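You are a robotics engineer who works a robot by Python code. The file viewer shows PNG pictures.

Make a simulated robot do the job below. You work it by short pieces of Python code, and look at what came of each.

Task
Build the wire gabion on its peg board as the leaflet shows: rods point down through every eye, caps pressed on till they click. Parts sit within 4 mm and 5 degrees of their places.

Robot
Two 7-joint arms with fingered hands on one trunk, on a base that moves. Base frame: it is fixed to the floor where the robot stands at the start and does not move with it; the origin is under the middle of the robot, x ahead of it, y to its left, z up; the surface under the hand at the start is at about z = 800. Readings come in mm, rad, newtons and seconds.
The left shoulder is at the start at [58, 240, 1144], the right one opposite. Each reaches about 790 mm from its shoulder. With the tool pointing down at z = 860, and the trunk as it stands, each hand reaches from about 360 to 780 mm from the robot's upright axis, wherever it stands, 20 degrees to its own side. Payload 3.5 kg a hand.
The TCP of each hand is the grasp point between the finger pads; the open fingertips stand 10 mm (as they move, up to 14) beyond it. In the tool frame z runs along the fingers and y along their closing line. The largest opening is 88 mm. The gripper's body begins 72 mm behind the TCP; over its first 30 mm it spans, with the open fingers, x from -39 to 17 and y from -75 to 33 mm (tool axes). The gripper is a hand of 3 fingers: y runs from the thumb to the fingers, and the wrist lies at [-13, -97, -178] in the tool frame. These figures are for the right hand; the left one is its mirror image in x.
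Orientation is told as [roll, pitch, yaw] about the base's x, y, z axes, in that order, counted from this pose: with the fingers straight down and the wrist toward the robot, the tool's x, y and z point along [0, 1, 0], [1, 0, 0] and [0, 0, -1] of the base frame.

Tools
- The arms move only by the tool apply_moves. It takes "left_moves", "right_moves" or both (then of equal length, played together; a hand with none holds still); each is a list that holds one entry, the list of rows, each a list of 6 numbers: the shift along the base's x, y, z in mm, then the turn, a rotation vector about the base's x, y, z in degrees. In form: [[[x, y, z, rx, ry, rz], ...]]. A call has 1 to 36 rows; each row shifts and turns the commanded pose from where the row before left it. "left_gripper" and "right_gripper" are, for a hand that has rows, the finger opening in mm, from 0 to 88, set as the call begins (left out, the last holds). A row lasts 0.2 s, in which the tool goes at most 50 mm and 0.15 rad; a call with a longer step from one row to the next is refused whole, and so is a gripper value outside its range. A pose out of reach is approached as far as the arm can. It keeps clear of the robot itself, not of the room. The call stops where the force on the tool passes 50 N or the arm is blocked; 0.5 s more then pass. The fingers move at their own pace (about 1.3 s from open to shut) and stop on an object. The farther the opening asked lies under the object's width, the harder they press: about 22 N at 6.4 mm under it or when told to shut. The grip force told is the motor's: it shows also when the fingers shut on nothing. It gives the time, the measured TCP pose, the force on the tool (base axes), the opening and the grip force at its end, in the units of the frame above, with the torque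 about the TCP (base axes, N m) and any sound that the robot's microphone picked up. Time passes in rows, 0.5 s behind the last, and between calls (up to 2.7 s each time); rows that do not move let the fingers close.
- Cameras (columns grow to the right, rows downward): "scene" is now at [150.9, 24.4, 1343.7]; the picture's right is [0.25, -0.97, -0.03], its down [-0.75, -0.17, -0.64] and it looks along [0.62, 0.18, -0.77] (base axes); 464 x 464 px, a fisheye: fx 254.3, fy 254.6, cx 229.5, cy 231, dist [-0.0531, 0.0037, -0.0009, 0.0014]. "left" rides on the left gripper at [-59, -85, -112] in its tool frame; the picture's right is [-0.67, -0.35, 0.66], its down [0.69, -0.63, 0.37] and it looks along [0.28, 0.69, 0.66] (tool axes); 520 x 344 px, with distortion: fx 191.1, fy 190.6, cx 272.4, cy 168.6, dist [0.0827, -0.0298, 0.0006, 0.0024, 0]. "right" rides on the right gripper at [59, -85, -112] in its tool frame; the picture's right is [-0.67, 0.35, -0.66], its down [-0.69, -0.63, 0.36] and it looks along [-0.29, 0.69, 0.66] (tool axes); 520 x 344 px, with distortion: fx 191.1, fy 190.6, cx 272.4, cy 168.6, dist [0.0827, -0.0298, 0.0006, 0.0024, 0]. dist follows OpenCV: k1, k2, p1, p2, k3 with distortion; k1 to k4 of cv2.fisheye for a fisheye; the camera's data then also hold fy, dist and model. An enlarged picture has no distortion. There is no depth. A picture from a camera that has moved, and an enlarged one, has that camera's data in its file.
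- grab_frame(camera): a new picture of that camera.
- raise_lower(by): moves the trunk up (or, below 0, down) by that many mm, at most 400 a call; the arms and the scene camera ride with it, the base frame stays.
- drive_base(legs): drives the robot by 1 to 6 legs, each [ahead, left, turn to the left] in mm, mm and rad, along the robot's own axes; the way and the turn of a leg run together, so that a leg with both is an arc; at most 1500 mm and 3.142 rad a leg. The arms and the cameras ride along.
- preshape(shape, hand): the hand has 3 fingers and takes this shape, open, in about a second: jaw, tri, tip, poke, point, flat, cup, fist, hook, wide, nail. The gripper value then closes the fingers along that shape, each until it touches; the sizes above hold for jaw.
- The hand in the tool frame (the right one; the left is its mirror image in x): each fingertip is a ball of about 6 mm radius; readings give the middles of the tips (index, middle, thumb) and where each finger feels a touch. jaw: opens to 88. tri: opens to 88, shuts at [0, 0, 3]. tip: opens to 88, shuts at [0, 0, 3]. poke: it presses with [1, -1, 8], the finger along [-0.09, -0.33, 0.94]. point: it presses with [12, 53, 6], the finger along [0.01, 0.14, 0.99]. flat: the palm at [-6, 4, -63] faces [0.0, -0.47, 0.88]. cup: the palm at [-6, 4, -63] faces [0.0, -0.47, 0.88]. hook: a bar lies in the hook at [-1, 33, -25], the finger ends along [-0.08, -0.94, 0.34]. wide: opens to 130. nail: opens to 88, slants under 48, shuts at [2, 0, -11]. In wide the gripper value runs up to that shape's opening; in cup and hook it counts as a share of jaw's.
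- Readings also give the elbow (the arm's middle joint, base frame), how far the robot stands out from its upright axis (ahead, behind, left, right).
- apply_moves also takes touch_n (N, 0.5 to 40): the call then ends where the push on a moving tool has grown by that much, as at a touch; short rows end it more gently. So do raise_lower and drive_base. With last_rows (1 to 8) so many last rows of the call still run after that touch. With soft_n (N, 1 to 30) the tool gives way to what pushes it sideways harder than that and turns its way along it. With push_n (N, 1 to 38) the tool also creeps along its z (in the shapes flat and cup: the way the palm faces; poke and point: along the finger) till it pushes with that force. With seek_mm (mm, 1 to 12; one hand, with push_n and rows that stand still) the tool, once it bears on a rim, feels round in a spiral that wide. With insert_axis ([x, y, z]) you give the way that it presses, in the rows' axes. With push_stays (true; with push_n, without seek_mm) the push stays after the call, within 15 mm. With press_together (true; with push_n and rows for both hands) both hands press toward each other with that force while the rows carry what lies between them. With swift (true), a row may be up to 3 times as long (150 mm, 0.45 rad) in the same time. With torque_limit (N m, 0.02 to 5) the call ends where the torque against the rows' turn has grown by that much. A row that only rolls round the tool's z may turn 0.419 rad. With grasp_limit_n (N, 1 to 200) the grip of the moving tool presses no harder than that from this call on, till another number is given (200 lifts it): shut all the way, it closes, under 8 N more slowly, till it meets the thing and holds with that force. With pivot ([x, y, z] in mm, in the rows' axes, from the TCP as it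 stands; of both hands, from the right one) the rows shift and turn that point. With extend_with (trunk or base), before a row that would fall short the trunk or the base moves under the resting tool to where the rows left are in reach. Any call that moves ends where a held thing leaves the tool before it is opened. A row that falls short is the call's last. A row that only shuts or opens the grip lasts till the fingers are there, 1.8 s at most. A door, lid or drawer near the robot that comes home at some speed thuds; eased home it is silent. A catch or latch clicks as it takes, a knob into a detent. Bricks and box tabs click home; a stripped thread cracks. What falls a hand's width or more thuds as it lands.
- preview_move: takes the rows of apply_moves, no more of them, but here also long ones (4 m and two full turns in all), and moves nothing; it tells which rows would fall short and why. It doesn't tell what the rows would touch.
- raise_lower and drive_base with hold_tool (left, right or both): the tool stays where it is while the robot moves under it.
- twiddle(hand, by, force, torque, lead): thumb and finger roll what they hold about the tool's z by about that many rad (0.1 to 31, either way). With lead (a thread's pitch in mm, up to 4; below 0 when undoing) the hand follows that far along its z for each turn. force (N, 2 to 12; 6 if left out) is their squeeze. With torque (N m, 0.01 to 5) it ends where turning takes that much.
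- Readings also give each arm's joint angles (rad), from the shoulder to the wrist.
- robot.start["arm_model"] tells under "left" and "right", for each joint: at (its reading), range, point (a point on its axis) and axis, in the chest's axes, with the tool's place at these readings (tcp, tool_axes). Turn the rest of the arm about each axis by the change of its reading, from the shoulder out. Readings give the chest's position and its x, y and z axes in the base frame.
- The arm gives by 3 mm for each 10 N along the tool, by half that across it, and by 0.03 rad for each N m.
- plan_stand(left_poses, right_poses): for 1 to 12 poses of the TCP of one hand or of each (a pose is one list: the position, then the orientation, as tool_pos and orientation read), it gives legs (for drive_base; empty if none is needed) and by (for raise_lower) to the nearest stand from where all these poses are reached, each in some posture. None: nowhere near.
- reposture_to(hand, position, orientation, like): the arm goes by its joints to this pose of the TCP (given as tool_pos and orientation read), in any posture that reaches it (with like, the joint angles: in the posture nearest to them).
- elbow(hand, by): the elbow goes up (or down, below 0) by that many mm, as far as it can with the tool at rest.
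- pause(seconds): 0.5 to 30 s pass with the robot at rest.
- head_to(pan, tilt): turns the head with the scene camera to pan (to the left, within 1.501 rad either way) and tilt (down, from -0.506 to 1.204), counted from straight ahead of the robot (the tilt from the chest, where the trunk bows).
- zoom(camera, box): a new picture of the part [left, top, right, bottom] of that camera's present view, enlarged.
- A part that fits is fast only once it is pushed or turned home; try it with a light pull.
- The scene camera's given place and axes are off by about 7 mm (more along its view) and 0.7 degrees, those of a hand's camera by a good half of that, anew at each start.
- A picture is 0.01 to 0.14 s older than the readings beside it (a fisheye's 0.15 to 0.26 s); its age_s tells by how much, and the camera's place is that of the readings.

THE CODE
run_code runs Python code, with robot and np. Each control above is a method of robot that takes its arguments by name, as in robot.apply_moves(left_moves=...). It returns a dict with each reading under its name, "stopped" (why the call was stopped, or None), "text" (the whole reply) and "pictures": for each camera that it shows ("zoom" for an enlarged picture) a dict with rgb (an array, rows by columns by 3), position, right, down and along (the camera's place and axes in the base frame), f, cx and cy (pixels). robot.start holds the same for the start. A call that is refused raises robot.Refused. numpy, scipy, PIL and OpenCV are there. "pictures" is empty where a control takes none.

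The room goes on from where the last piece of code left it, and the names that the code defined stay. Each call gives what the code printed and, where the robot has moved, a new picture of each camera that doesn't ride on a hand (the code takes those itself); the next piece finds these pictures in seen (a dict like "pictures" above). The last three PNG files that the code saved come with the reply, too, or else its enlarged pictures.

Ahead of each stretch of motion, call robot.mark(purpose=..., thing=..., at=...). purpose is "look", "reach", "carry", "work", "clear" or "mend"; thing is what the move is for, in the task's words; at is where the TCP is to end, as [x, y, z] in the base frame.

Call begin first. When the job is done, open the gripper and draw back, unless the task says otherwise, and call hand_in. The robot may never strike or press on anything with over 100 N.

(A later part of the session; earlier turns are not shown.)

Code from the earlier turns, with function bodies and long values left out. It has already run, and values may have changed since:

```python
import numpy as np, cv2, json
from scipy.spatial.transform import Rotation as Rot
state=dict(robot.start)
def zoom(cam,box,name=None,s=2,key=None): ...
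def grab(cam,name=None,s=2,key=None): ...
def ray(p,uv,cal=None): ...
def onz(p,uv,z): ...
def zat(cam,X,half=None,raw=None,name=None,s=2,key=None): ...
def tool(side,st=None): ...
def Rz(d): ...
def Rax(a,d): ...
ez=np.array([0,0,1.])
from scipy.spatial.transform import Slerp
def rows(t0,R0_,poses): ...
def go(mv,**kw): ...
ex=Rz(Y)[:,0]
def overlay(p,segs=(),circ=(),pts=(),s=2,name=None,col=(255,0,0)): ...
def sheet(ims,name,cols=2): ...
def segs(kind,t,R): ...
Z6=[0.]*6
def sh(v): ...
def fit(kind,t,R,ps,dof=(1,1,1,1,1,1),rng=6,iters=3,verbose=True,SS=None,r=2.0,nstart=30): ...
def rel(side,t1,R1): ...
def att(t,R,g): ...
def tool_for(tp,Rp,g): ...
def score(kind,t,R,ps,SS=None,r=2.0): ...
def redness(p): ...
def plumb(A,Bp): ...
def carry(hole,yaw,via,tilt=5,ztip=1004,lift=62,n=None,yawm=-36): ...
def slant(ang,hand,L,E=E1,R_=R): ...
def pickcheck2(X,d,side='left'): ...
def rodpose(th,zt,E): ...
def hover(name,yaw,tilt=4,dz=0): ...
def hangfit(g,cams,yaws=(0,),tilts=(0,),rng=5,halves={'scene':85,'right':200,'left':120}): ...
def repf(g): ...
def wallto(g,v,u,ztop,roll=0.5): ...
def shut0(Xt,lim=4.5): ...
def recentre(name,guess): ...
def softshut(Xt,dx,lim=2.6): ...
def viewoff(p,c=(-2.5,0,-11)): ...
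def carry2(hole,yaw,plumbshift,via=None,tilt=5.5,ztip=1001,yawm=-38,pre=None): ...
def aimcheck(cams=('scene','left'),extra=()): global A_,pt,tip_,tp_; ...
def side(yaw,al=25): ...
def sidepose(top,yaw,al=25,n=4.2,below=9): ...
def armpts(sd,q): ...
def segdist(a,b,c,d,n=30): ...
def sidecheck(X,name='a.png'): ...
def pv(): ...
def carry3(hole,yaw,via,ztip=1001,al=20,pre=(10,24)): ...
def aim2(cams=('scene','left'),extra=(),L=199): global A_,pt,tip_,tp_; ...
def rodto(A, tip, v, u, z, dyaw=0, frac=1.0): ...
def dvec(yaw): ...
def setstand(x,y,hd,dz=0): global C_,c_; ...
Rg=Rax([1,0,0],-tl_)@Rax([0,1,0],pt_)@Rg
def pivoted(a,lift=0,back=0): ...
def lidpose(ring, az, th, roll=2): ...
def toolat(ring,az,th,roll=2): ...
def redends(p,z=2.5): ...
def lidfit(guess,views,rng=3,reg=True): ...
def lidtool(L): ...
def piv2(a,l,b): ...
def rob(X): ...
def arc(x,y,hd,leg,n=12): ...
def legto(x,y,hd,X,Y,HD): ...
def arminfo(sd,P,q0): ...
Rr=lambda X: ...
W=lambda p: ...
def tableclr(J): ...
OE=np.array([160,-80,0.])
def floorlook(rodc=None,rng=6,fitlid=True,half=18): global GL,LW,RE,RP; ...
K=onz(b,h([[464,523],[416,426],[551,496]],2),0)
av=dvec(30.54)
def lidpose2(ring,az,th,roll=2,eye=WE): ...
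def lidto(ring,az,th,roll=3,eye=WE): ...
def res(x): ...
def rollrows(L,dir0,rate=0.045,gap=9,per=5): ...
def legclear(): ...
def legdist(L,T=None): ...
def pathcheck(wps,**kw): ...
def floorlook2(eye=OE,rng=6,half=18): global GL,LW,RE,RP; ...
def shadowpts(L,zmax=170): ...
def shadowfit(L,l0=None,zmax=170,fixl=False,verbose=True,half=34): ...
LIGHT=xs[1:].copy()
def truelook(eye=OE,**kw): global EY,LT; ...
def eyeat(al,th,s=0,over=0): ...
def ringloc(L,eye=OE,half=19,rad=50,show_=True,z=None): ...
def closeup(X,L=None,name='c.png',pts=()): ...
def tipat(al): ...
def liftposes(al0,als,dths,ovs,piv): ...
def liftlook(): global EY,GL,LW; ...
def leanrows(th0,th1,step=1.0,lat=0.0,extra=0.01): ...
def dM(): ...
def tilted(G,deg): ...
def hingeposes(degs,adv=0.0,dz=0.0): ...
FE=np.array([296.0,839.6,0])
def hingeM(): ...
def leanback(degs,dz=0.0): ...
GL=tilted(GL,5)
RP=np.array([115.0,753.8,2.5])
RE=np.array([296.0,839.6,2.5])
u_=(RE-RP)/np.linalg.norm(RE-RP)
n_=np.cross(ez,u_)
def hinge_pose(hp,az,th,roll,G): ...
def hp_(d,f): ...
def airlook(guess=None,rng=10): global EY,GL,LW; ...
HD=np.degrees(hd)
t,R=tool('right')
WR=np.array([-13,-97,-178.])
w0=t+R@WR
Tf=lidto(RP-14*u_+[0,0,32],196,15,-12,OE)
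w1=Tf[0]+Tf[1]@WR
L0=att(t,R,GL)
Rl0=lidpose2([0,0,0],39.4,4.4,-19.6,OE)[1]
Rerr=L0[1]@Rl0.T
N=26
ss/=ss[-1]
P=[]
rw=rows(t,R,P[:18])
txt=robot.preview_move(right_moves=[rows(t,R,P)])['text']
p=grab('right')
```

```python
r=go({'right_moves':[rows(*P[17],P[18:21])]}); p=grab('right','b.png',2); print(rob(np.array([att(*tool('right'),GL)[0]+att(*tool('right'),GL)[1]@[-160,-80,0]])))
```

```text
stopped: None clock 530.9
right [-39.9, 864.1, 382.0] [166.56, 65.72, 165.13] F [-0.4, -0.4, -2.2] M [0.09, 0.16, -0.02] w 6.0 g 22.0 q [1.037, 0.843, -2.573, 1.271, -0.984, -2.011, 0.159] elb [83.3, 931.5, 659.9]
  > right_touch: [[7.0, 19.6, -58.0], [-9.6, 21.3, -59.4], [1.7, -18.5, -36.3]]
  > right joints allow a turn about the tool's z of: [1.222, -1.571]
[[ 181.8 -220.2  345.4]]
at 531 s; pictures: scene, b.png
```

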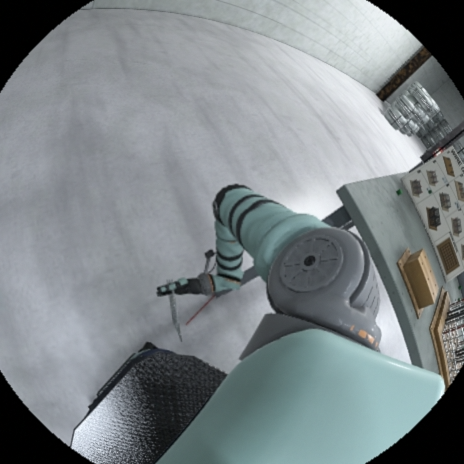

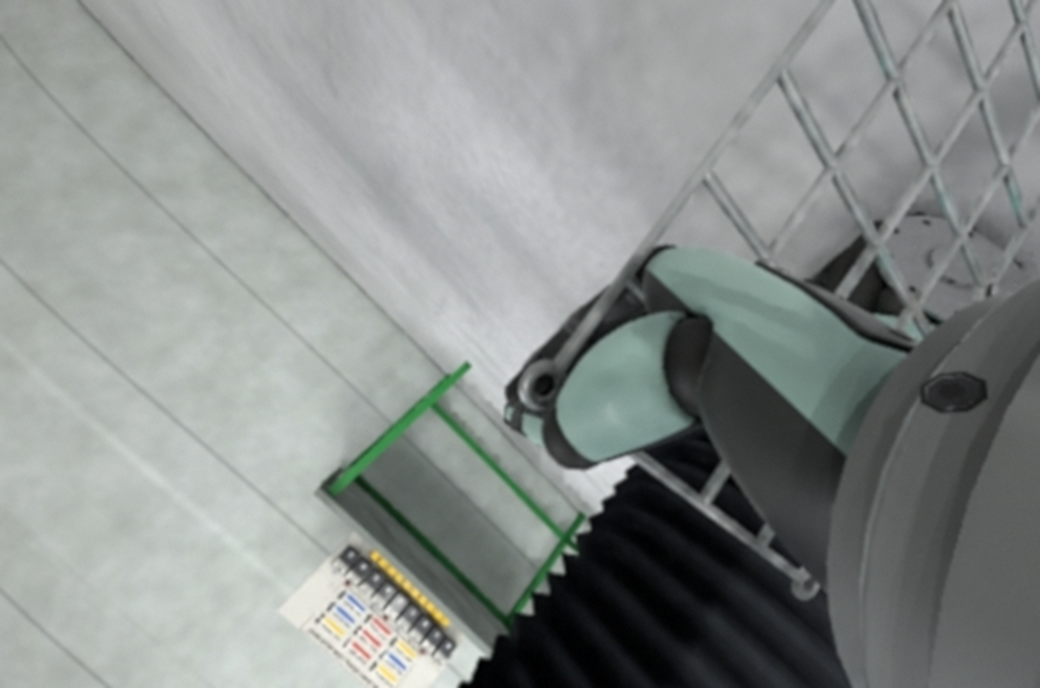

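```python
r=go({'right_moves':[rows(*P[20],P[21:])+[Z6]]})
def pulllook(rng=6,rod=True):
    global GL,LW,LT,EY,RP,RE,FE,u_,n_
    t,R=tool('right'); Lg=att(t,R,GL)
    ps=[zat('scene',Lg[0]+Lg[1]@[0,0,0],half=44),zat('scene',Lg[0]+Lg[1]@[110,-30,0],half=24),zoom('right',[250,0,460,140]),zoom('right',[200,60,440,300])]
    LW=fit('flat',*Lg,ps,rng=rng,verbose=False); GL=rel('right',*LW); ring=LW[0]+LW[1]@OE
    nrm=np.cross(LW[1][:,0],LW[1][:,1]); nrm*=np.sign(nrm@R[:,2])
    print('eye',ring,'pred',Lg[0]+Lg[1]@OE,'az %.1f th %.1f'%(np.degrees(np.arctan2(nrm[1],nrm[0]))%360,-np.degrees(np.arcsin(nrm[2]))),'roll %.1f'%-np.degrees(np.arctan2(LW[1][2,1],-LW[1][2,0])),'grip rot',np.degrees(Rot.from_matrix(GL[1]@Rg.T).as_rotvec()).round(1),'score %.2f'%score('flat',*LW,ps))
    a=zat('scene',(RP+RE)/2,half=30)
    if rod:
        m=redness(a)>0.16; yy,xx=np.nonzero(m); X=onz(a,np.c_[xx,yy].astype(float),2.5); c=X.mean(0); u=np.linalg.svd(X-c,full_matrices=False)[2][0]
        for _ in range(3):
            dd=np.abs((X-c)@np.cross(ez,u)); k=dd<max(4,np.percentile(dd,80)); c=X[k].mean(0); u=np.linalg.svd(X[k]-c,full_matrices=False)[2][0]
        u*=np.sign(u@av); s=(X[k]-c)@u; RP,RE=c+u*s.min(),c+u*s.max(); u_=u; n_=np.cross(ez,u)
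        print('rod',RP,RE,'len %.1f dir %.2f'%(s.max()-s.min(),np.degrees(np.arctan2(u[1],u[0]))))
    xs,dX=shadowfit(LW,LIGHT,fixl=True); LT=(LW[0]+dX,LW[1]); EY=LT[0]+LT[1]@OE
    print('TRUE eye',EY,'a %.1f n %.1f'%((EY-RP)@u_,(EY-RP)@n_))
    z=zat('left',ring,half=40)
    sheet([overlay(ps[0],segs('flat',*LW),s=1.4),overlay(ps[1],segs('flat',*LW),s=1.4),overlay(a,s=1.4,pts=[RP,RE]),overlay(z,s=1.25)],'a.png'); return ps
ps=pulllook(); closeup(EY,LT)
```

```text
stopped: None clock 532.4
right [-39.0, 783.3, 369.7] [168.79, 68.47, -166.85] F [-0.2, 0.7, -2.4] M [0.03, 0.2, -0.01] w 5.9 g 22.1 q [1.058, 0.831, -2.576, 1.258, -1.511, -1.674, -0.051] elb [74.8, 934.3, 662.5]
  > right_touch: [[6.2, 19.4, -60.2], [-9.7, 22.6, -59.2], [0.9, -17.7, -36.0]]
  > right joints allow a turn about the tool's z of: [1.396, -1.396]
eye [103.9 753.   37.2] pred [102.1 747.1  35.2] az 195.0 th 15.7 roll -13.0 grip rot [-26.3  -1.7  -6.6] score 0.12
rod [130.  761.2   2.5] [244.9 815.7   2.5] len 127.2 dir 25.38
shadow: dz 3.7 light [-1.316, -0.4] score -13.4
TRUE eye [102.7 753.   40.9] a -28.2 n 4.3
at 532 s; pictures: scene, b.png, a.png, c.png
```

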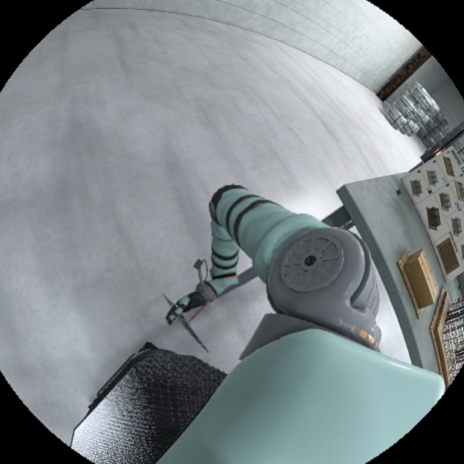

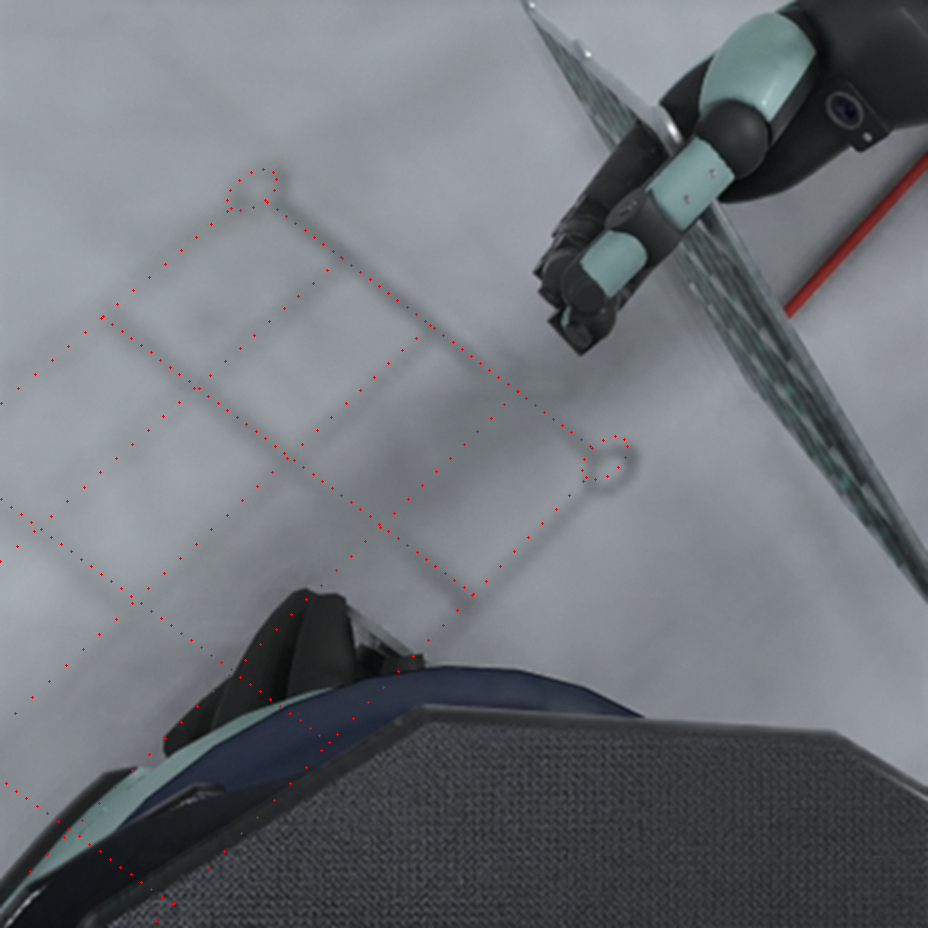

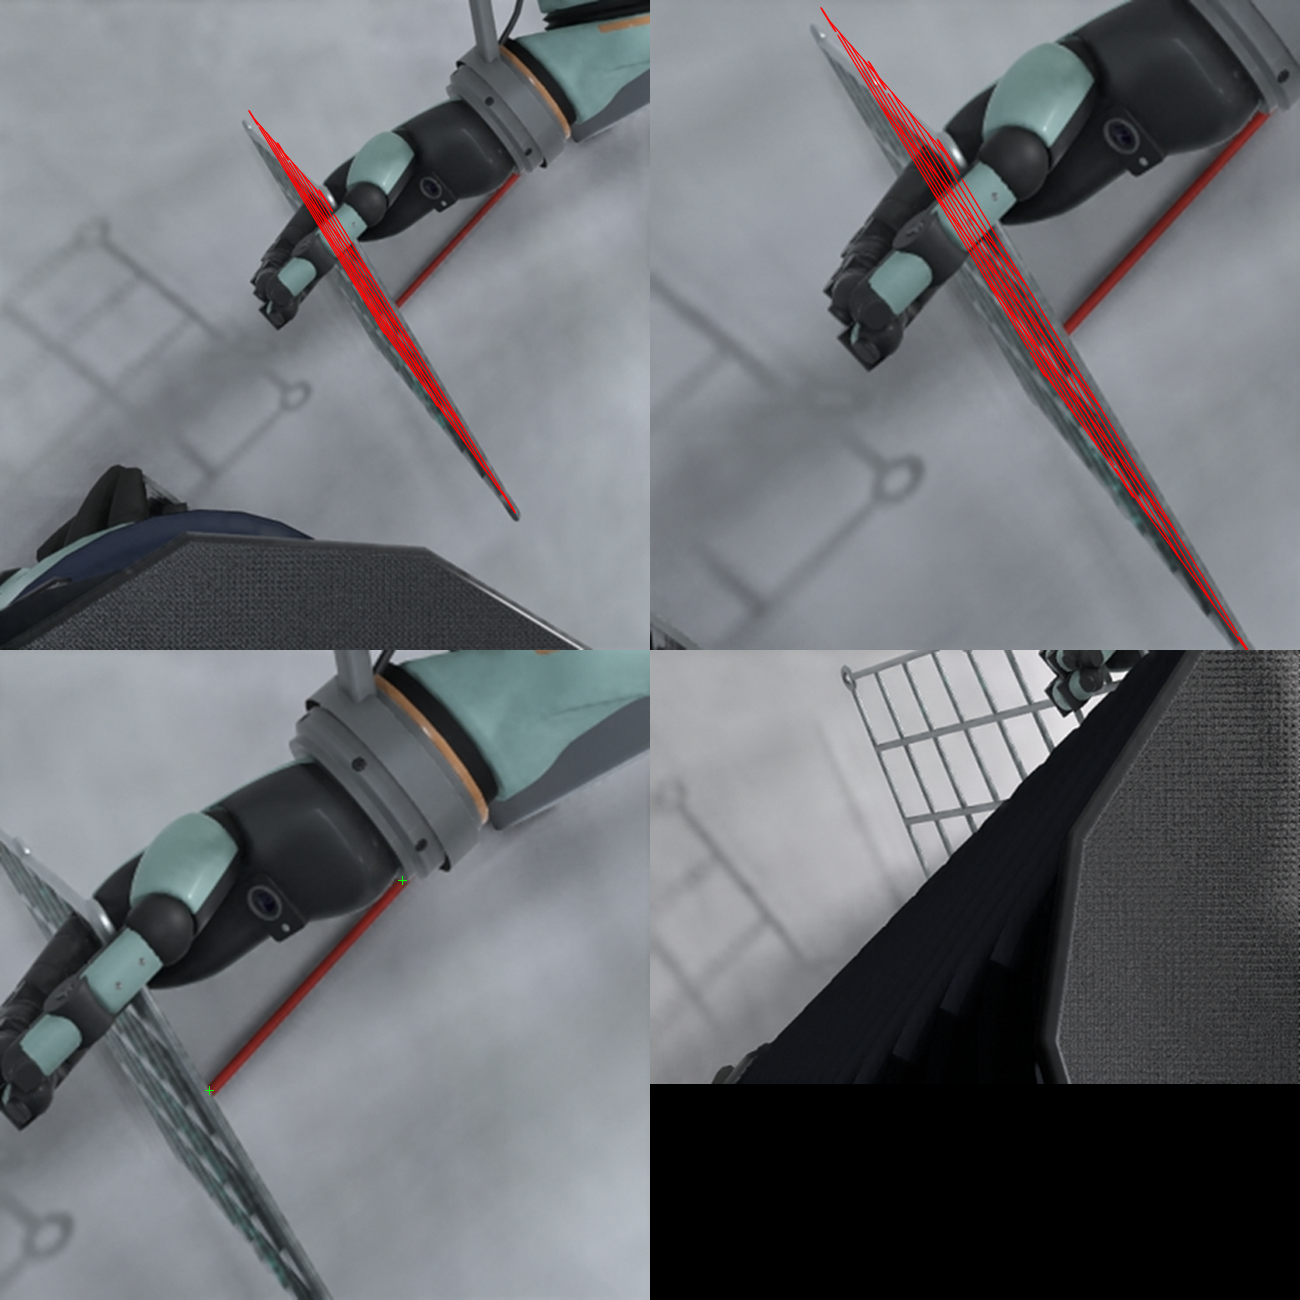

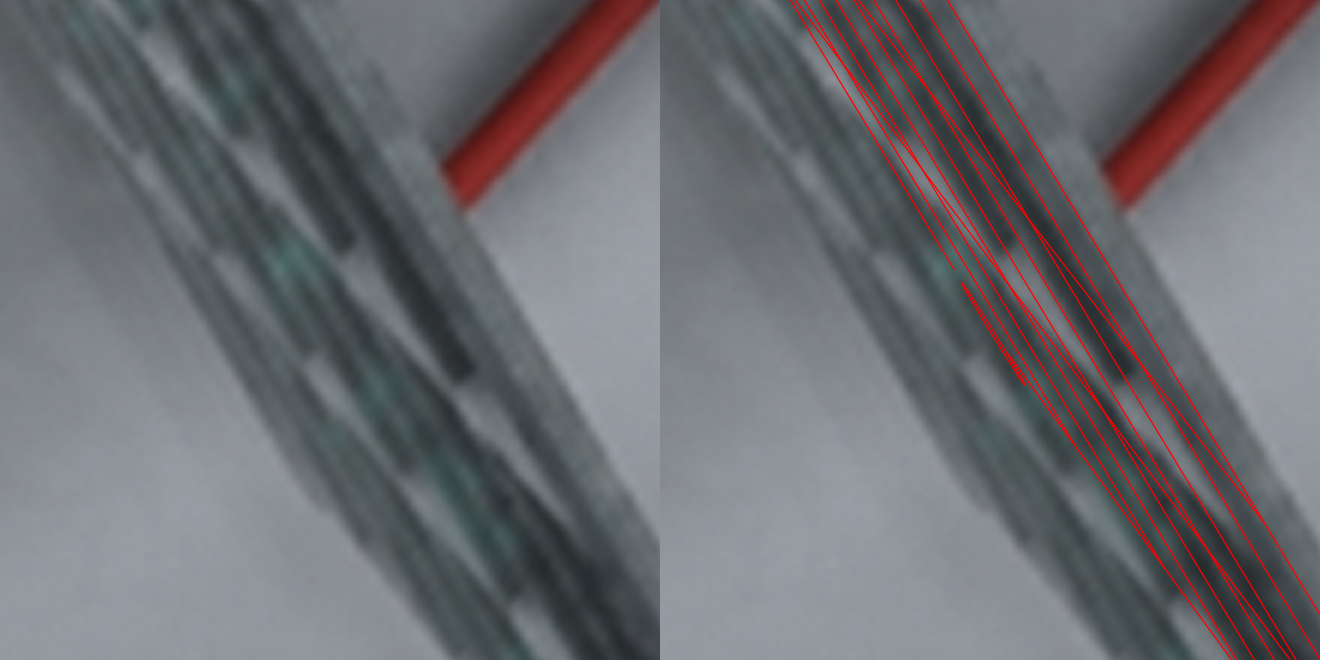

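```python
RP=np.array([115.0,754.0,2.5]); RE=np.array([296.0,839.8,2.5]); u_=(RE-RP)/np.linalg.norm(RE-RP); n_=np.cross(ez,u_)
t,R=tool('right'); L0=att(t,R,GL); e0=L0[0]+L0[1]@OE; e1=RP-8*u_+[0,0,14.5]; L1=lidpose2(e1,198,8.5,-12,OE)
sl=Slerp([0,1],Rot.from_matrix([L0[1],L1[1]])); P=[]
for f,fz in[(0.1,0.03),(0.35,0.15),(0.65,0.4),(0.9,0.7),(1,0.92),(1,1)]:
    Rl=sl(f).as_matrix(); e=e0+(e1-e0)*[f,f,fz]; P.append(tool_for(e-Rl@OE,Rl,GL))
arminfo('right',P[-1:],state['right_joint angles']); rw=rows(t,R,P); txt=robot.preview_move(right_moves=[rw])['text']; print(txt[:80]); print('wrist-leg',np.linalg.norm((P[-1][0]+P[-1][1]@WR-K[1])[:2]))
robot.mark(purpose='mend',thing='rod on the floor',at=[float(v) for v in P[-1][0]])
r=go({'right_moves':[rw+[Z6]]})
def pulllook(rng=9,rod=True,shadow=True):
    global GL,LW,LT,EY,RP,RE,u_,n_
    t,R=tool('right'); Lg=att(t,R,GL)
    pr=[zoom('right',[250,0,460,140]),zoom('right',[330,0,520,150]),zoom('right',[200,60,440,300])]
    Lk=fit('flat',*Lg,pr,rng=3,verbose=False); GL=rel('right',*Lk)
    ps=[zat('scene',Lg[0],half=44),zat('scene',Lg[0]+Lg[1]@[90,-20,0],half=28)]
    LW=fit('flat',Lk[0]+OFF,Lk[1],ps,rng=rng,verbose=False,dof=(1,1,1,0,0,0)); LW=fit('flat',*LW,ps,rng=1,verbose=False,nstart=3); ring=LW[0]+LW[1]@OE
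    for nm,L in(('hand cam',Lk),('scene',LW)):
        nrm=np.cross(L[1][:,0],L[1][:,1]); nrm*=np.sign(nrm@R[:,2])
        print(nm,'eye',L[0]+L[1]@OE,'az %.1f th %.1f'%(np.degrees(np.arctan2(nrm[1],nrm[0]))%360,-np.degrees(np.arcsin(nrm[2]))),'roll %.1f'%-np.degrees(np.arctan2(L[1][2,1],-L[1][2,0])),'score %.2f'%score('flat',*L,pr if L is Lk else ps))
    print('grip rot',np.degrees(Rot.from_matrix(GL[1]@Rg.T).as_rotvec()).round(1))
    a=zat('scene',(RP+RE)/2,half=30)
    if rod:
        m=redness(a)>0.16; yy,xx=np.nonzero(m); X=onz(a,np.c_[xx,yy].astype(float),2.5); c=X.mean(0); u=np.linalg.svd(X-c,full_matrices=False)[2][0]
        for _ in range(3):
            dd=np.abs((X-c)@np.cross(ez,u)); k=dd<max(4,np.percentile(dd,80)); c=X[k].mean(0); u=np.linalg.svd(X[k]-c,full_matrices=False)[2][0]
        u*=np.sign(u@av); s=(X[k]-c)@u; u_=u; n_=np.cross(ez,u); RE=c+u*((np.array([296.0,839.6,2.5])-c)@ex)/(u@ex); RP=RE-200.3*u
        print('rod seen',c+u*s.min(),c+u*s.max(),'dir %.2f'%np.degrees(np.arctan2(u[1],u[0])),'-> point',RP,'flat end',RE)
    dX=shadowfit(LW,LIGHT,fixl=True)[1] if shadow else 0; LT=(LW[0]+dX,LW[1]); EY=LT[0]+LT[1]@OE; OFF[:]=LT[0]-Lk[0]
    print('TRUE eye',EY,'a %.1f n %.1f'%((EY-RP)@u_,(EY-RP)@n_),'offset to kinematics',OFF)
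    sheet([overlay(ps[0],segs('flat',*LW),s=1.4),overlay(a,s=1.4,pts=[RP,RE])],'a.png'); closeup(EY,LT,pts=[RP]); return ps
OFF=np.zeros(3); ps=pulllook()
```

```text
[  3. 792. 362.] [0.84, 0.82, -2.34, 0.89, -1.68, -1.91, 0.27] m 0.22 el [113. 893. 638.] wr [190. 869. 362.] err 0.1 table 190
every row is in reach
right fingertips at the last pose, as now bent (base frame
wrist-leg 106.74431593965636
stopped: None clock 534.0
right [2.4, 792.2, 361.6] [171.31, 61.25, -162.09] F [-0.1, 0.5, -2.6] M [0.02, 0.15, -0.03] w 5.9 g 21.4 q [0.798, 0.843, -2.243, 0.873, -1.763, -1.881, 0.288] elb [121.5, 888.7, 642.7]
  > right_touch: [[7.1, 18.8, -58.9], [-10.5, 21.7, -58.8], [1.3, -16.7, -35.0]]
  > right joints allow a turn about the tool's z of: [1.047, -0.873]
hand cam eye [109.5 752.2  17.4] az 198.3 th 8.4 roll -11.8 score 0.23
scene eye [109.4 748.1  16.5] az 198.4 th 8.4 roll -11.8 score 0.16
grip rot [-26.2  -2.3  -6.3]
rod seen [114.9 754.2   2.5] [288.1 835.9   2.5] dir 25.24 -> point [114.8 754.2   2.5] flat end [296.  839.6   2.5]
shadow: dz 2.8 light [-1.303, -0.391] score -16.6
TRUE eye [108.5 748.1  19.3] a -8.3 n -2.8 offset to kinematics [-0.9 -3.7  1.9]
at 534 s; pictures: scene, b.png, a.png, c.png
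```

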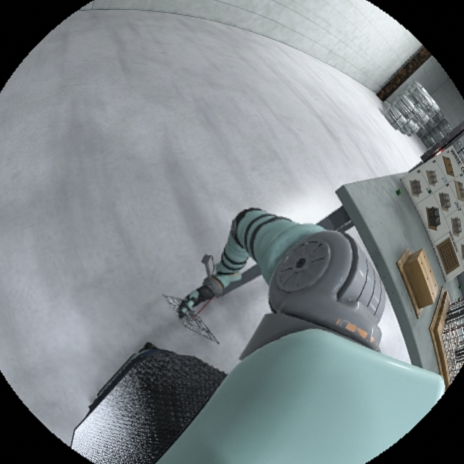

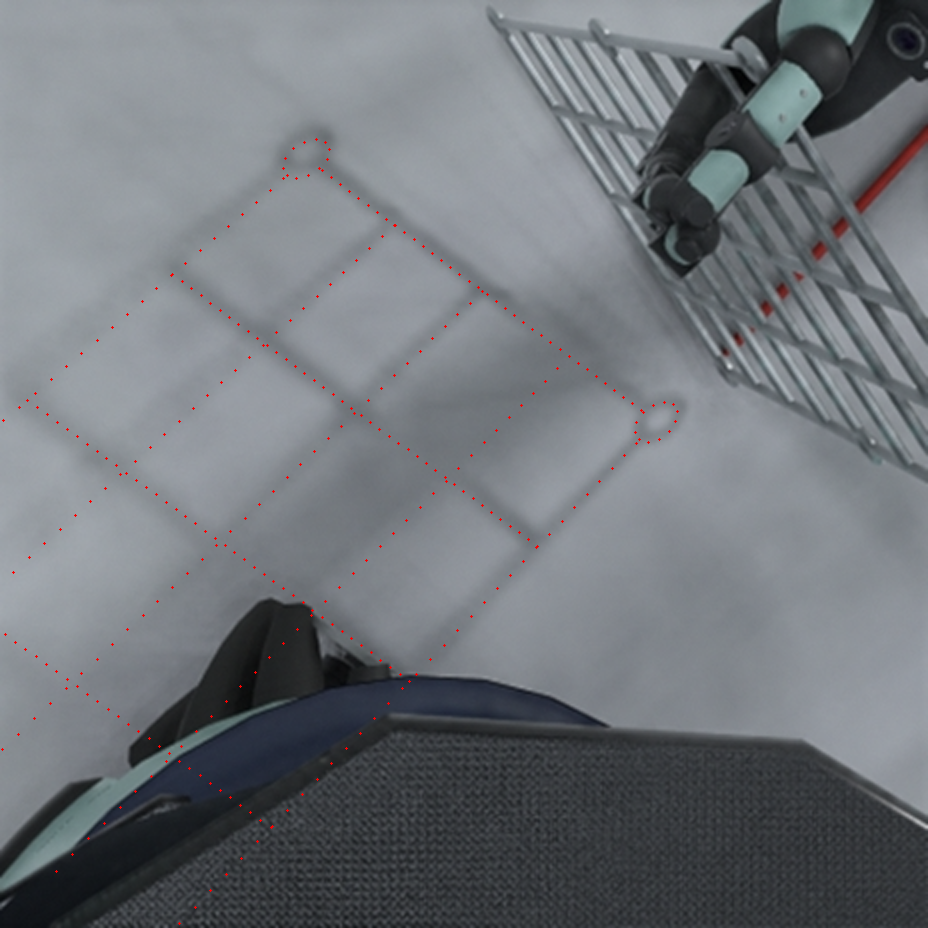

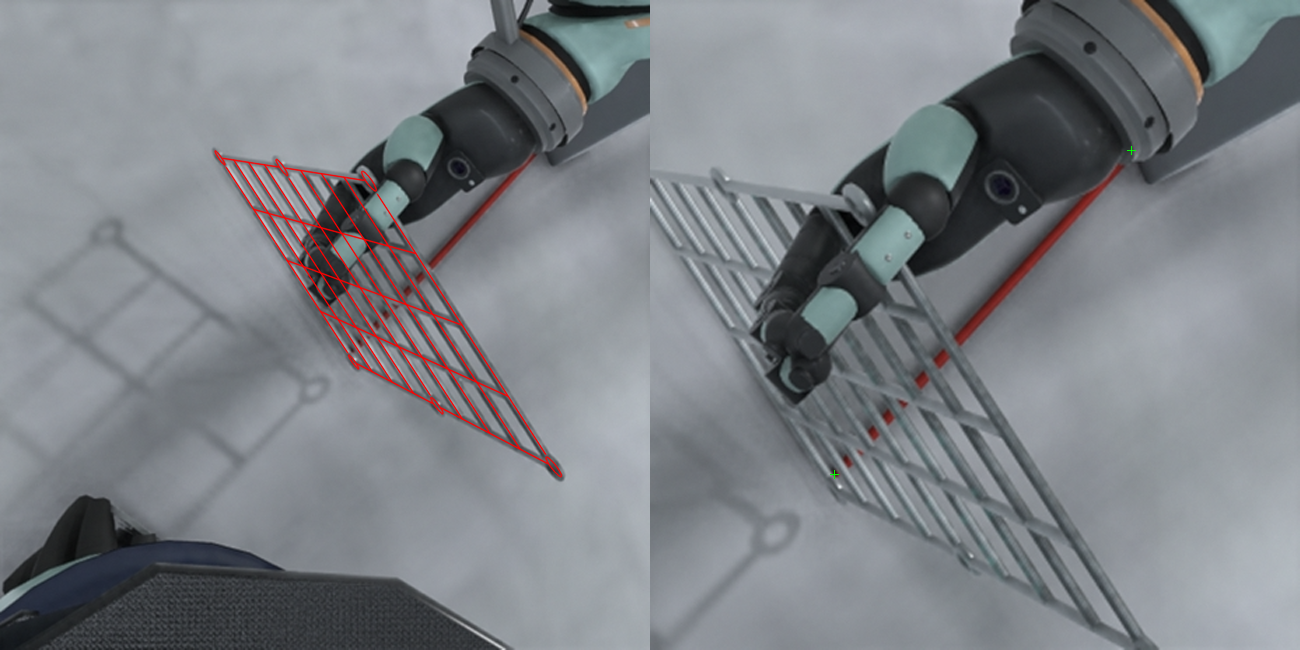

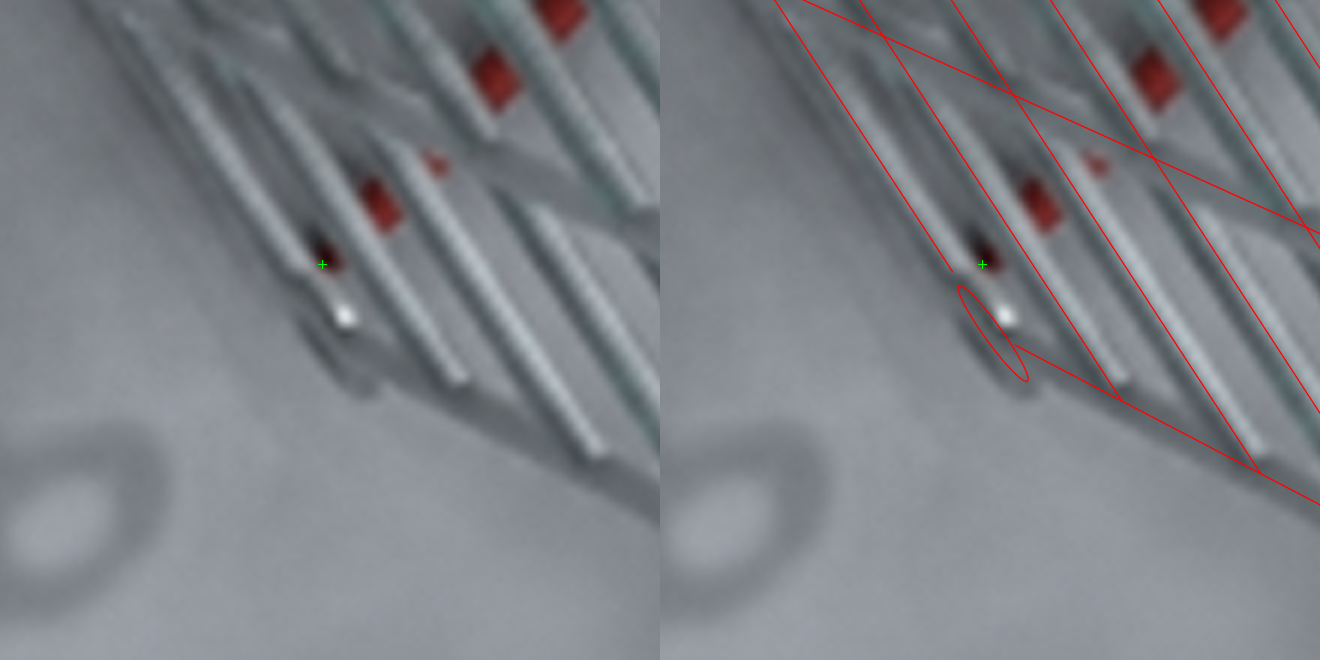

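```python
t,R=tool('right'); d=2.8*n_+1.0*u_+[0,0,-10.3]
robot.mark(purpose='mend',thing='rod on the floor',at=[float(v) for v in t+d])
r=go({'right_moves':[[sh(d*0.35),sh(d*0.35),sh(d*0.2),sh(d*0.1),Z6,Z6,Z6]]}); ps=pulllook(rng=3); hingeM()
```

```text
stopped: None clock 535.4
right [2.6, 796.3, 352.2] [171.37, 61.36, -162.03] F [0.1, -1.0, -2.7] M [0.02, 0.17, -0.01] w 5.9 g 22.1 q [0.745, 0.813, -2.145, 0.771, -1.819, -1.897, 0.358] elb [122.7, 870.2, 630.6]
  > left_mean force: [-0.01, -0.49, -0.33]
  > right_mean force: [-0.13, 0.29, -1.48]
  > right_touch: [[6.8, 18.1, -59.2], [-10.4, 22.2, -58.9], [0.7, -16.8, -35.0]]
  > right joints allow a turn about the tool's z of: [0.873, -0.698]
hand cam eye [110.5 753.9   8.4] az 198.4 th 8.7 roll -11.9 score 0.22
scene eye [110.5 752.4   3.2] az 198.4 th 8.6 roll -11.8 score 0.15
grip rot [-26.3  -2.5  -6.3]
rod seen [118.8 756.    2.5] [292.4 838.2   2.5] dir 25.36 -> point [115.  754.1   2.5] flat end [296.  839.9   2.5]
shadow: dz 5.1 light [-1.307, -0.387] score -16.5
TRUE eye [108.9 752.3   8.3] a -6.2 n 1.0 offset to kinematics [-1.3 -1.2 -0.1]
torque about the hinge 0.08 (+ = pulling side)
at 535 s; pictures: scene, b.png, a.png, c.png
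```

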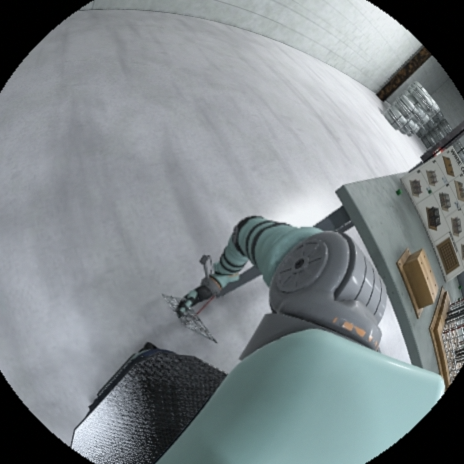

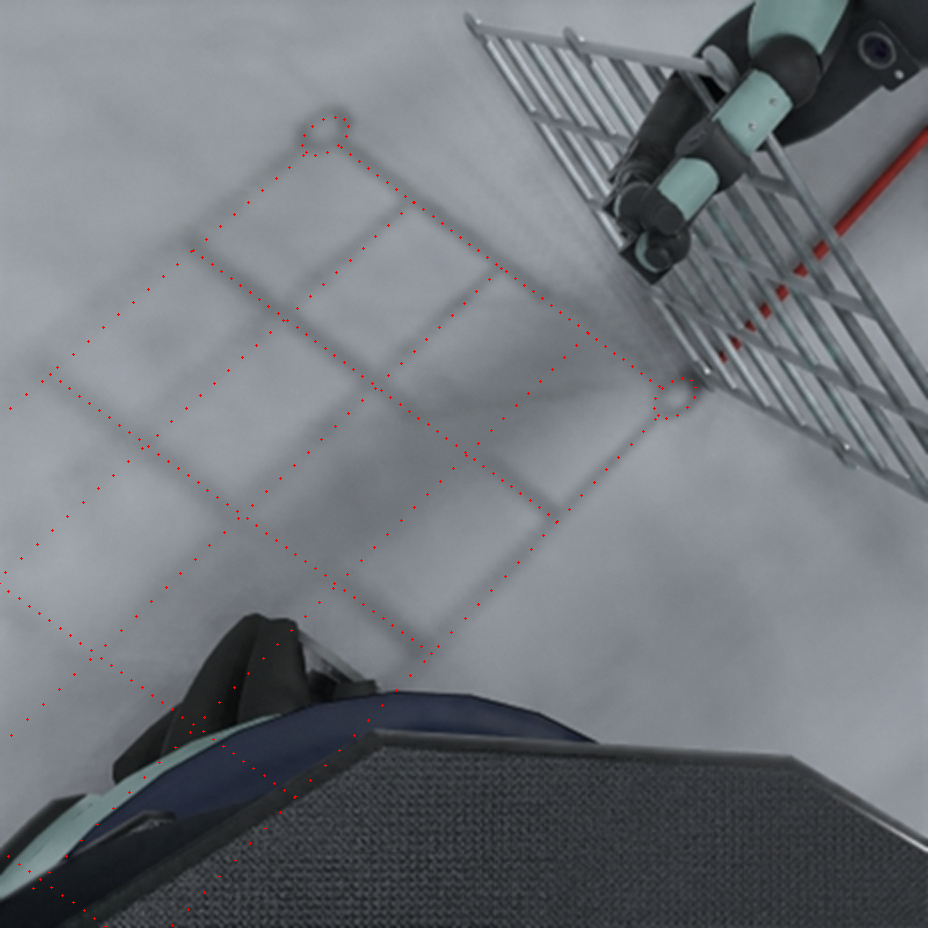

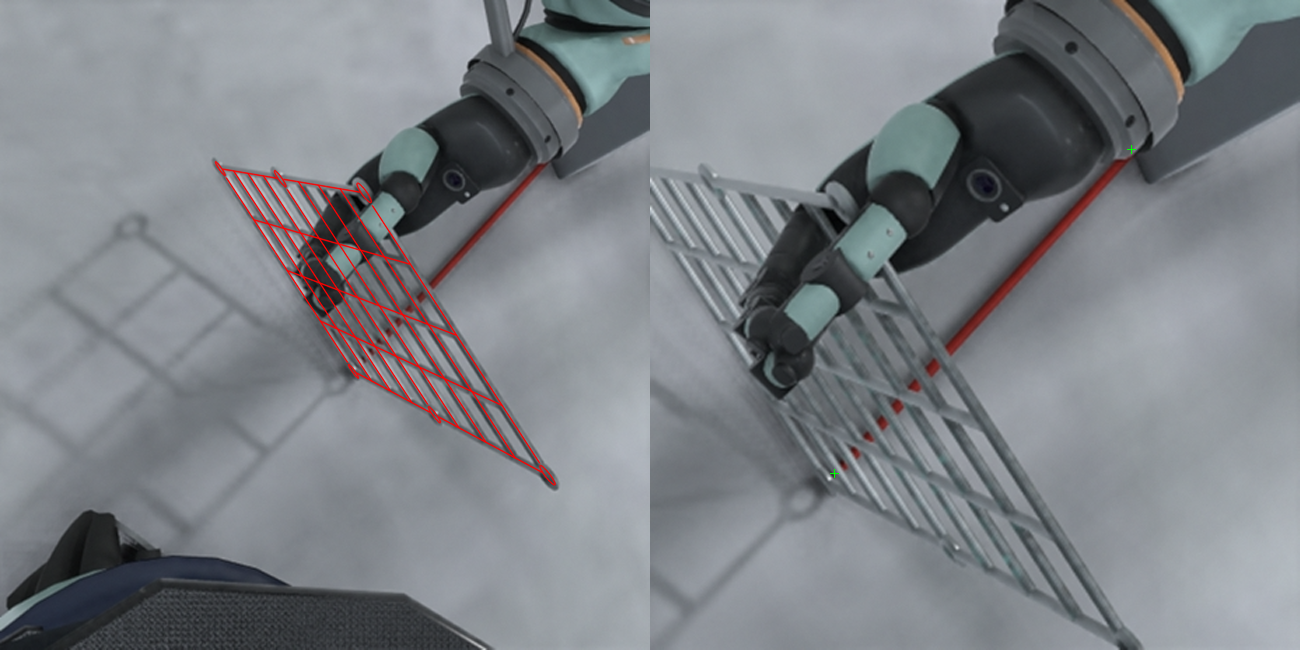

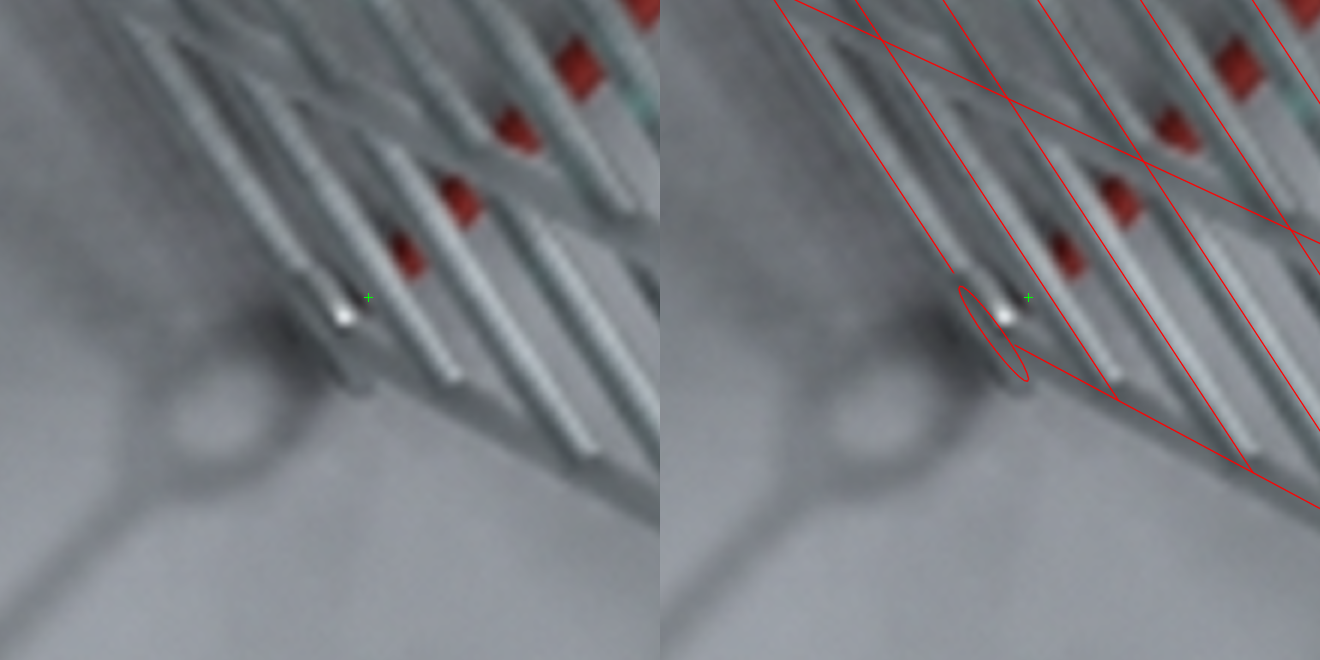

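```python
t,R=tool('right'); rw=[sh(1.5*u_-0.5*n_+[0,0,0.3]),sh(2.5*u_+[0,0,0.2]),sh(2.5*u_+[0,0,0.35]),sh(2.5*u_+[0,0,0.35]),sh(2*u_+[0,0,0.3]),Z6,Z6,Z6]
robot.mark(purpose='mend',thing='rod on the floor',at=[float(v) for v in t+np.array(rw)[:,:3].sum(0)])
r=go({'right_moves':[rw]}); ps=pulllook(rng=5); hingeM()
def push():
    t,R=tool('right'); L=att(t,R,GL); F=np.array(state.get('right_mean force',state['right_ft_force']),float)+[0,0,2.83]; r_=(EY-t)/1000
    M=np.array(state['right_wrist_torque'])-np.cross((L[0]-t)/1000,[0,0,-2.83])-np.cross(r_,[0,0,F[2]])
    print('push by torque %.2f N, by force %.2f N, floor %.2f N'%((M@n_)/-r_[2],-F@u_,F[2]))
push()
```

```text
stopped: None clock 537.1
right [12.2, 799.4, 353.1] [171.26, 61.08, -162.03] F [-0.3, 0.0, -3.0] M [-0.04, 0.26, -0.03] w 6.1 g 22.0 q [0.723, 0.813, -2.128, 0.724, -1.81, -1.948, 0.403] elb [124.4, 868.1, 633.5]
  > left_mean force: [0.16, 0.09, 0.04]
  > right_mean force: [-0.1, -0.2, -2.5]
  > right_touch: [[6.7, 18.9, -59.1], [-9.8, 22.2, -58.8], [0.7, -17.9, -36.1]]
  > right joints allow a turn about the tool's z of: [0.698, -0.698]
hand cam eye [111.4 755.6   6.3] az 197.3 th 7.3 roll -12.0 score 0.22
scene eye [111.2 754.6   7.1] az 197.3 th 7.3 roll -12.2 score 0.18
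grip rot [-25.4  -1.2  -6.8]
rod seen [116.6 754.9   2.5] [296.  840.2   2.5] dir 25.42 -> point [115.  754.2   2.5] flat end [296.  840.1   2.5]
shadow: dz 1.1 light [-1.304, -0.393] score -17.7
TRUE eye [110.9 754.6   8.2] a -3.6 n 2.2 offset to kinematics [-0.2 -1.7  2.1]
torque about the hinge 0.14 (+ = pulling side)
push by torque 0.34 N, by force 0.18 N, floor 0.33 N
at 537 s; pictures: scene, b.png, a.png, c.png
```

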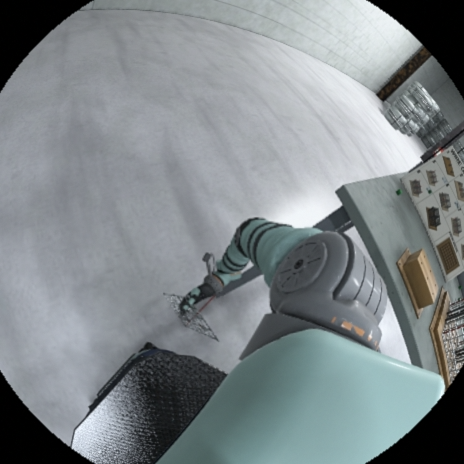

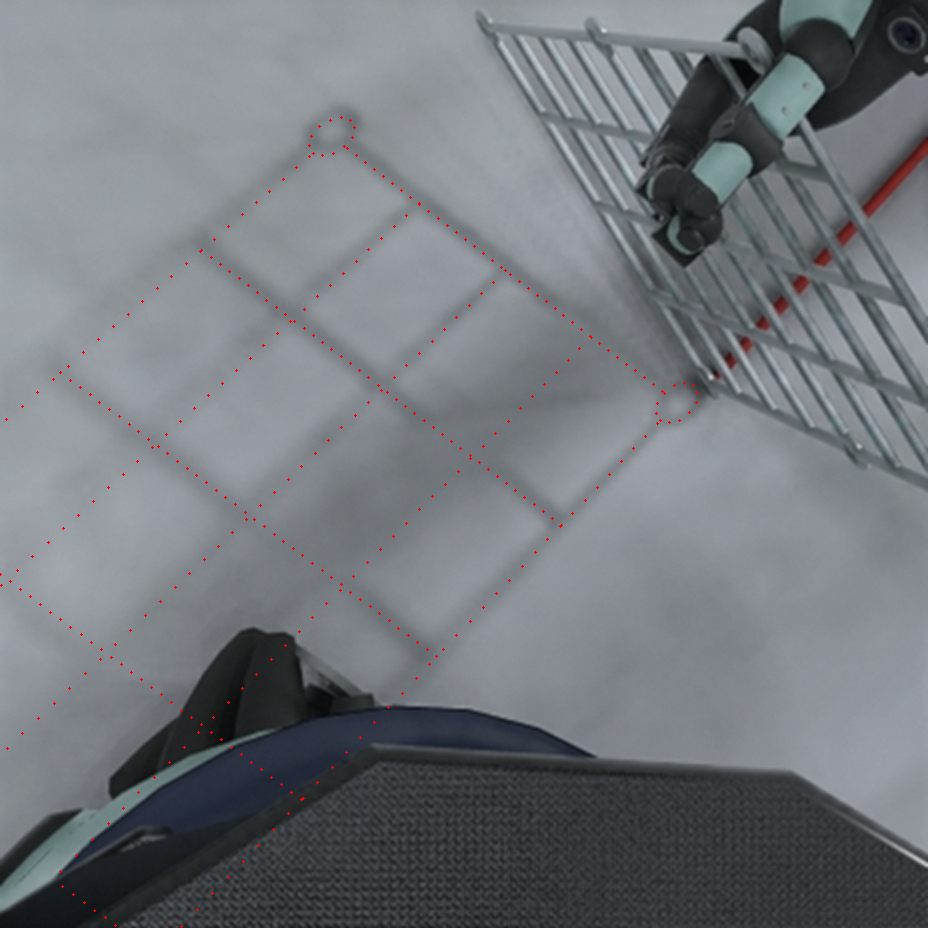

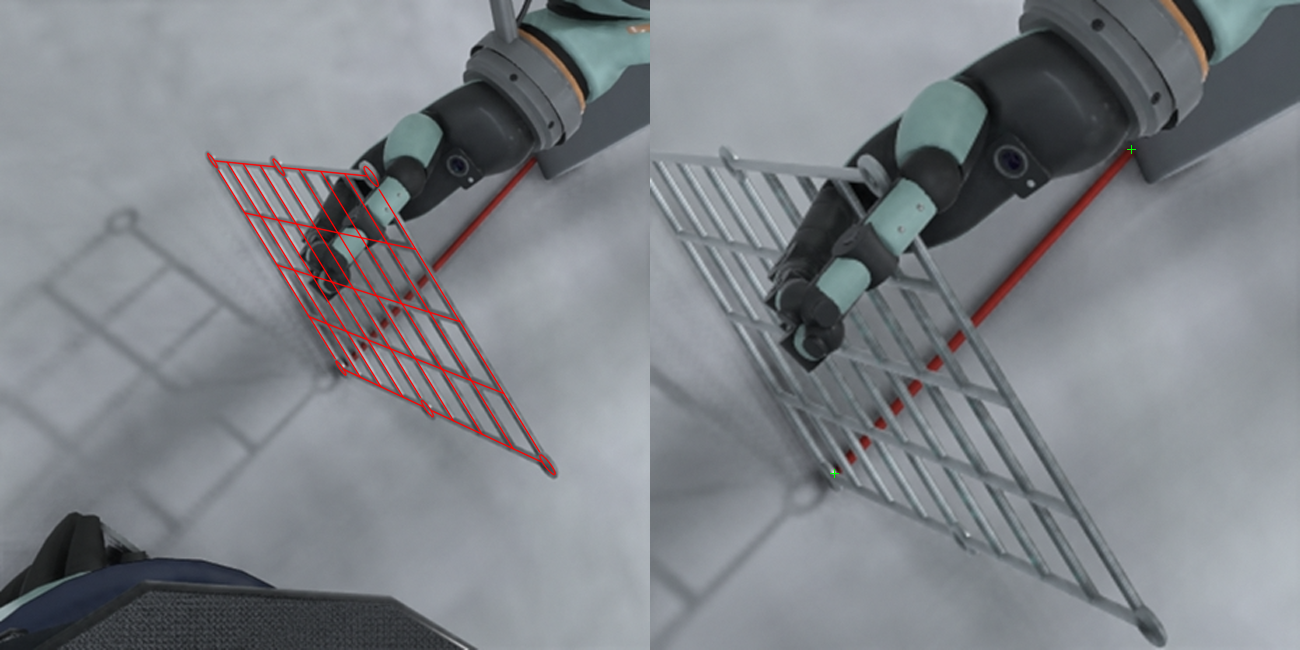

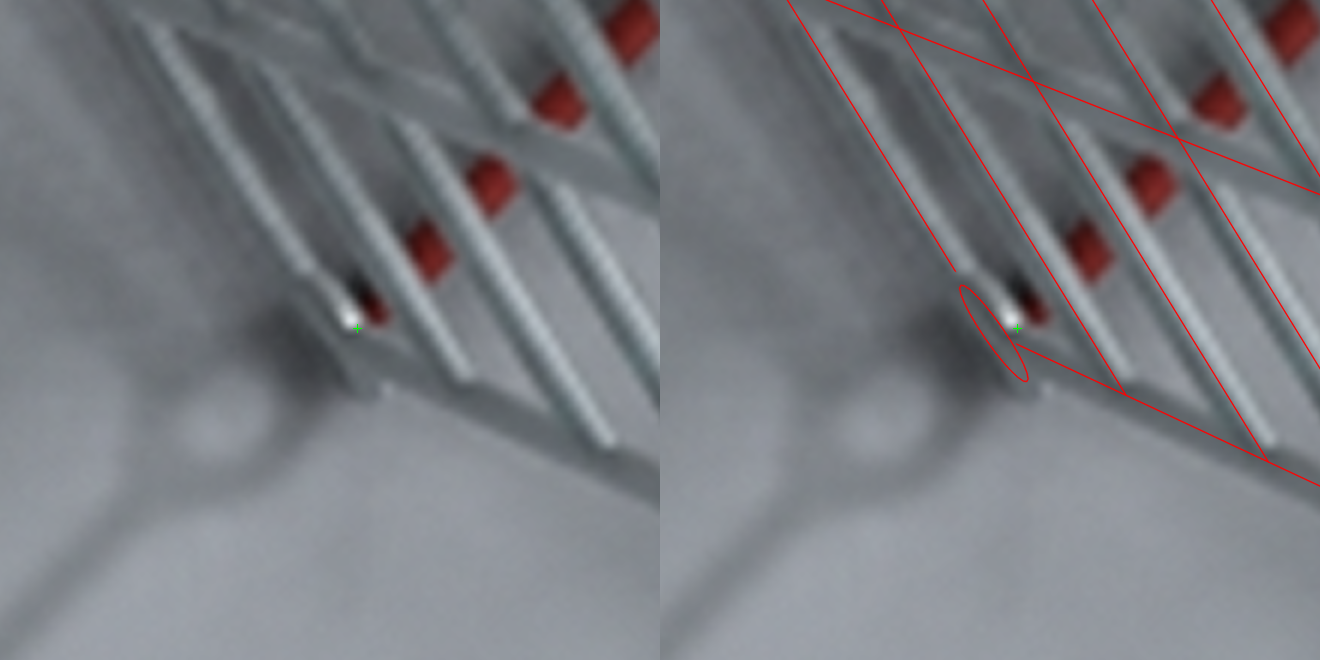

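```python
def windup(deg,n=5,lat=0.0,dz=0.0):
    t,R=tool('right'); hp=t+R@(GL[0]+GL[1]@[-125,60,0]); ax=R@(GL[1][:,1]*np.sign(GL[1][0,1])); P=[]
    for f in np.arange(1,n+1)/n:
        Q=Rax(ax,-deg*f); P.append((hp+Q@(t-hp)+f*(lat*n_+[0,0,dz]),Q@R))
    return P
t,R=tool('right'); P=windup(3,4,lat=-0.8); rw=rows(t,R,P); print(np.round(rw[0],2))
robot.mark(purpose='mend',thing='rod on the floor',at=[float(v) for v in P[-1][0]])
r=go({'right_moves':[rw+[Z6]*3]}); GL=tilted(GL,2); ps=pulllook(rng=5); hingeM(); push()
```

```text
[-0.5 -0.2 -0.6  0.2 -0.7 -0.1]
stopped: None clock 538.6
right [11.2, 799.3, 351.0] [171.6, 64.0, -162.26] F [-0.1, -0.4, -2.7] M [-0.07, 0.4, -0.04] w 6.1 g 22.0 q [0.757, 0.85, -2.166, 0.817, -1.829, -1.845, 0.319] elb [127.0, 877.4, 642.4]
  > left_mean force: [-0.07, -0.09, -0.16]
  > right_mean force: [-0.52, -0.27, -3.41]
  > right_touch: [[6.7, 19.9, -58.7], [-10.5, 22.9, -58.5], [1.5, -18.5, -37.1]]
  > right joints allow a turn about the tool's z of: [0.873, -0.698]
hand cam eye [112.  754.5   6.8] az 195.2 th 8.0 roll -12.1 score 0.23
scene eye [117.5 753.8   4.9] az 195.7 th 8.5 roll -12.1 score 0.16
grip rot [-23.5   0.4  -7.8]
rod seen [124.3 754.4   2.5] [263.5 838.2   2.5] dir 31.05 -> point [122.8 753.6   2.5] flat end [294.5 856.9   2.5]
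shadow: dz 4.1 light [-1.312, -0.378] score -17.0
TRUE eye [116.2 753.8   9.1] a -5.6 n 3.6 offset to kinematics [ 2.7 -1.2  2. ]
torque about the hinge 0.22 (+ = pulling side)
push by torque 0.56 N, by force 0.58 N, floor -0.58 N
at 542 s; pictures: scene, b.png, a.png, c.png
```

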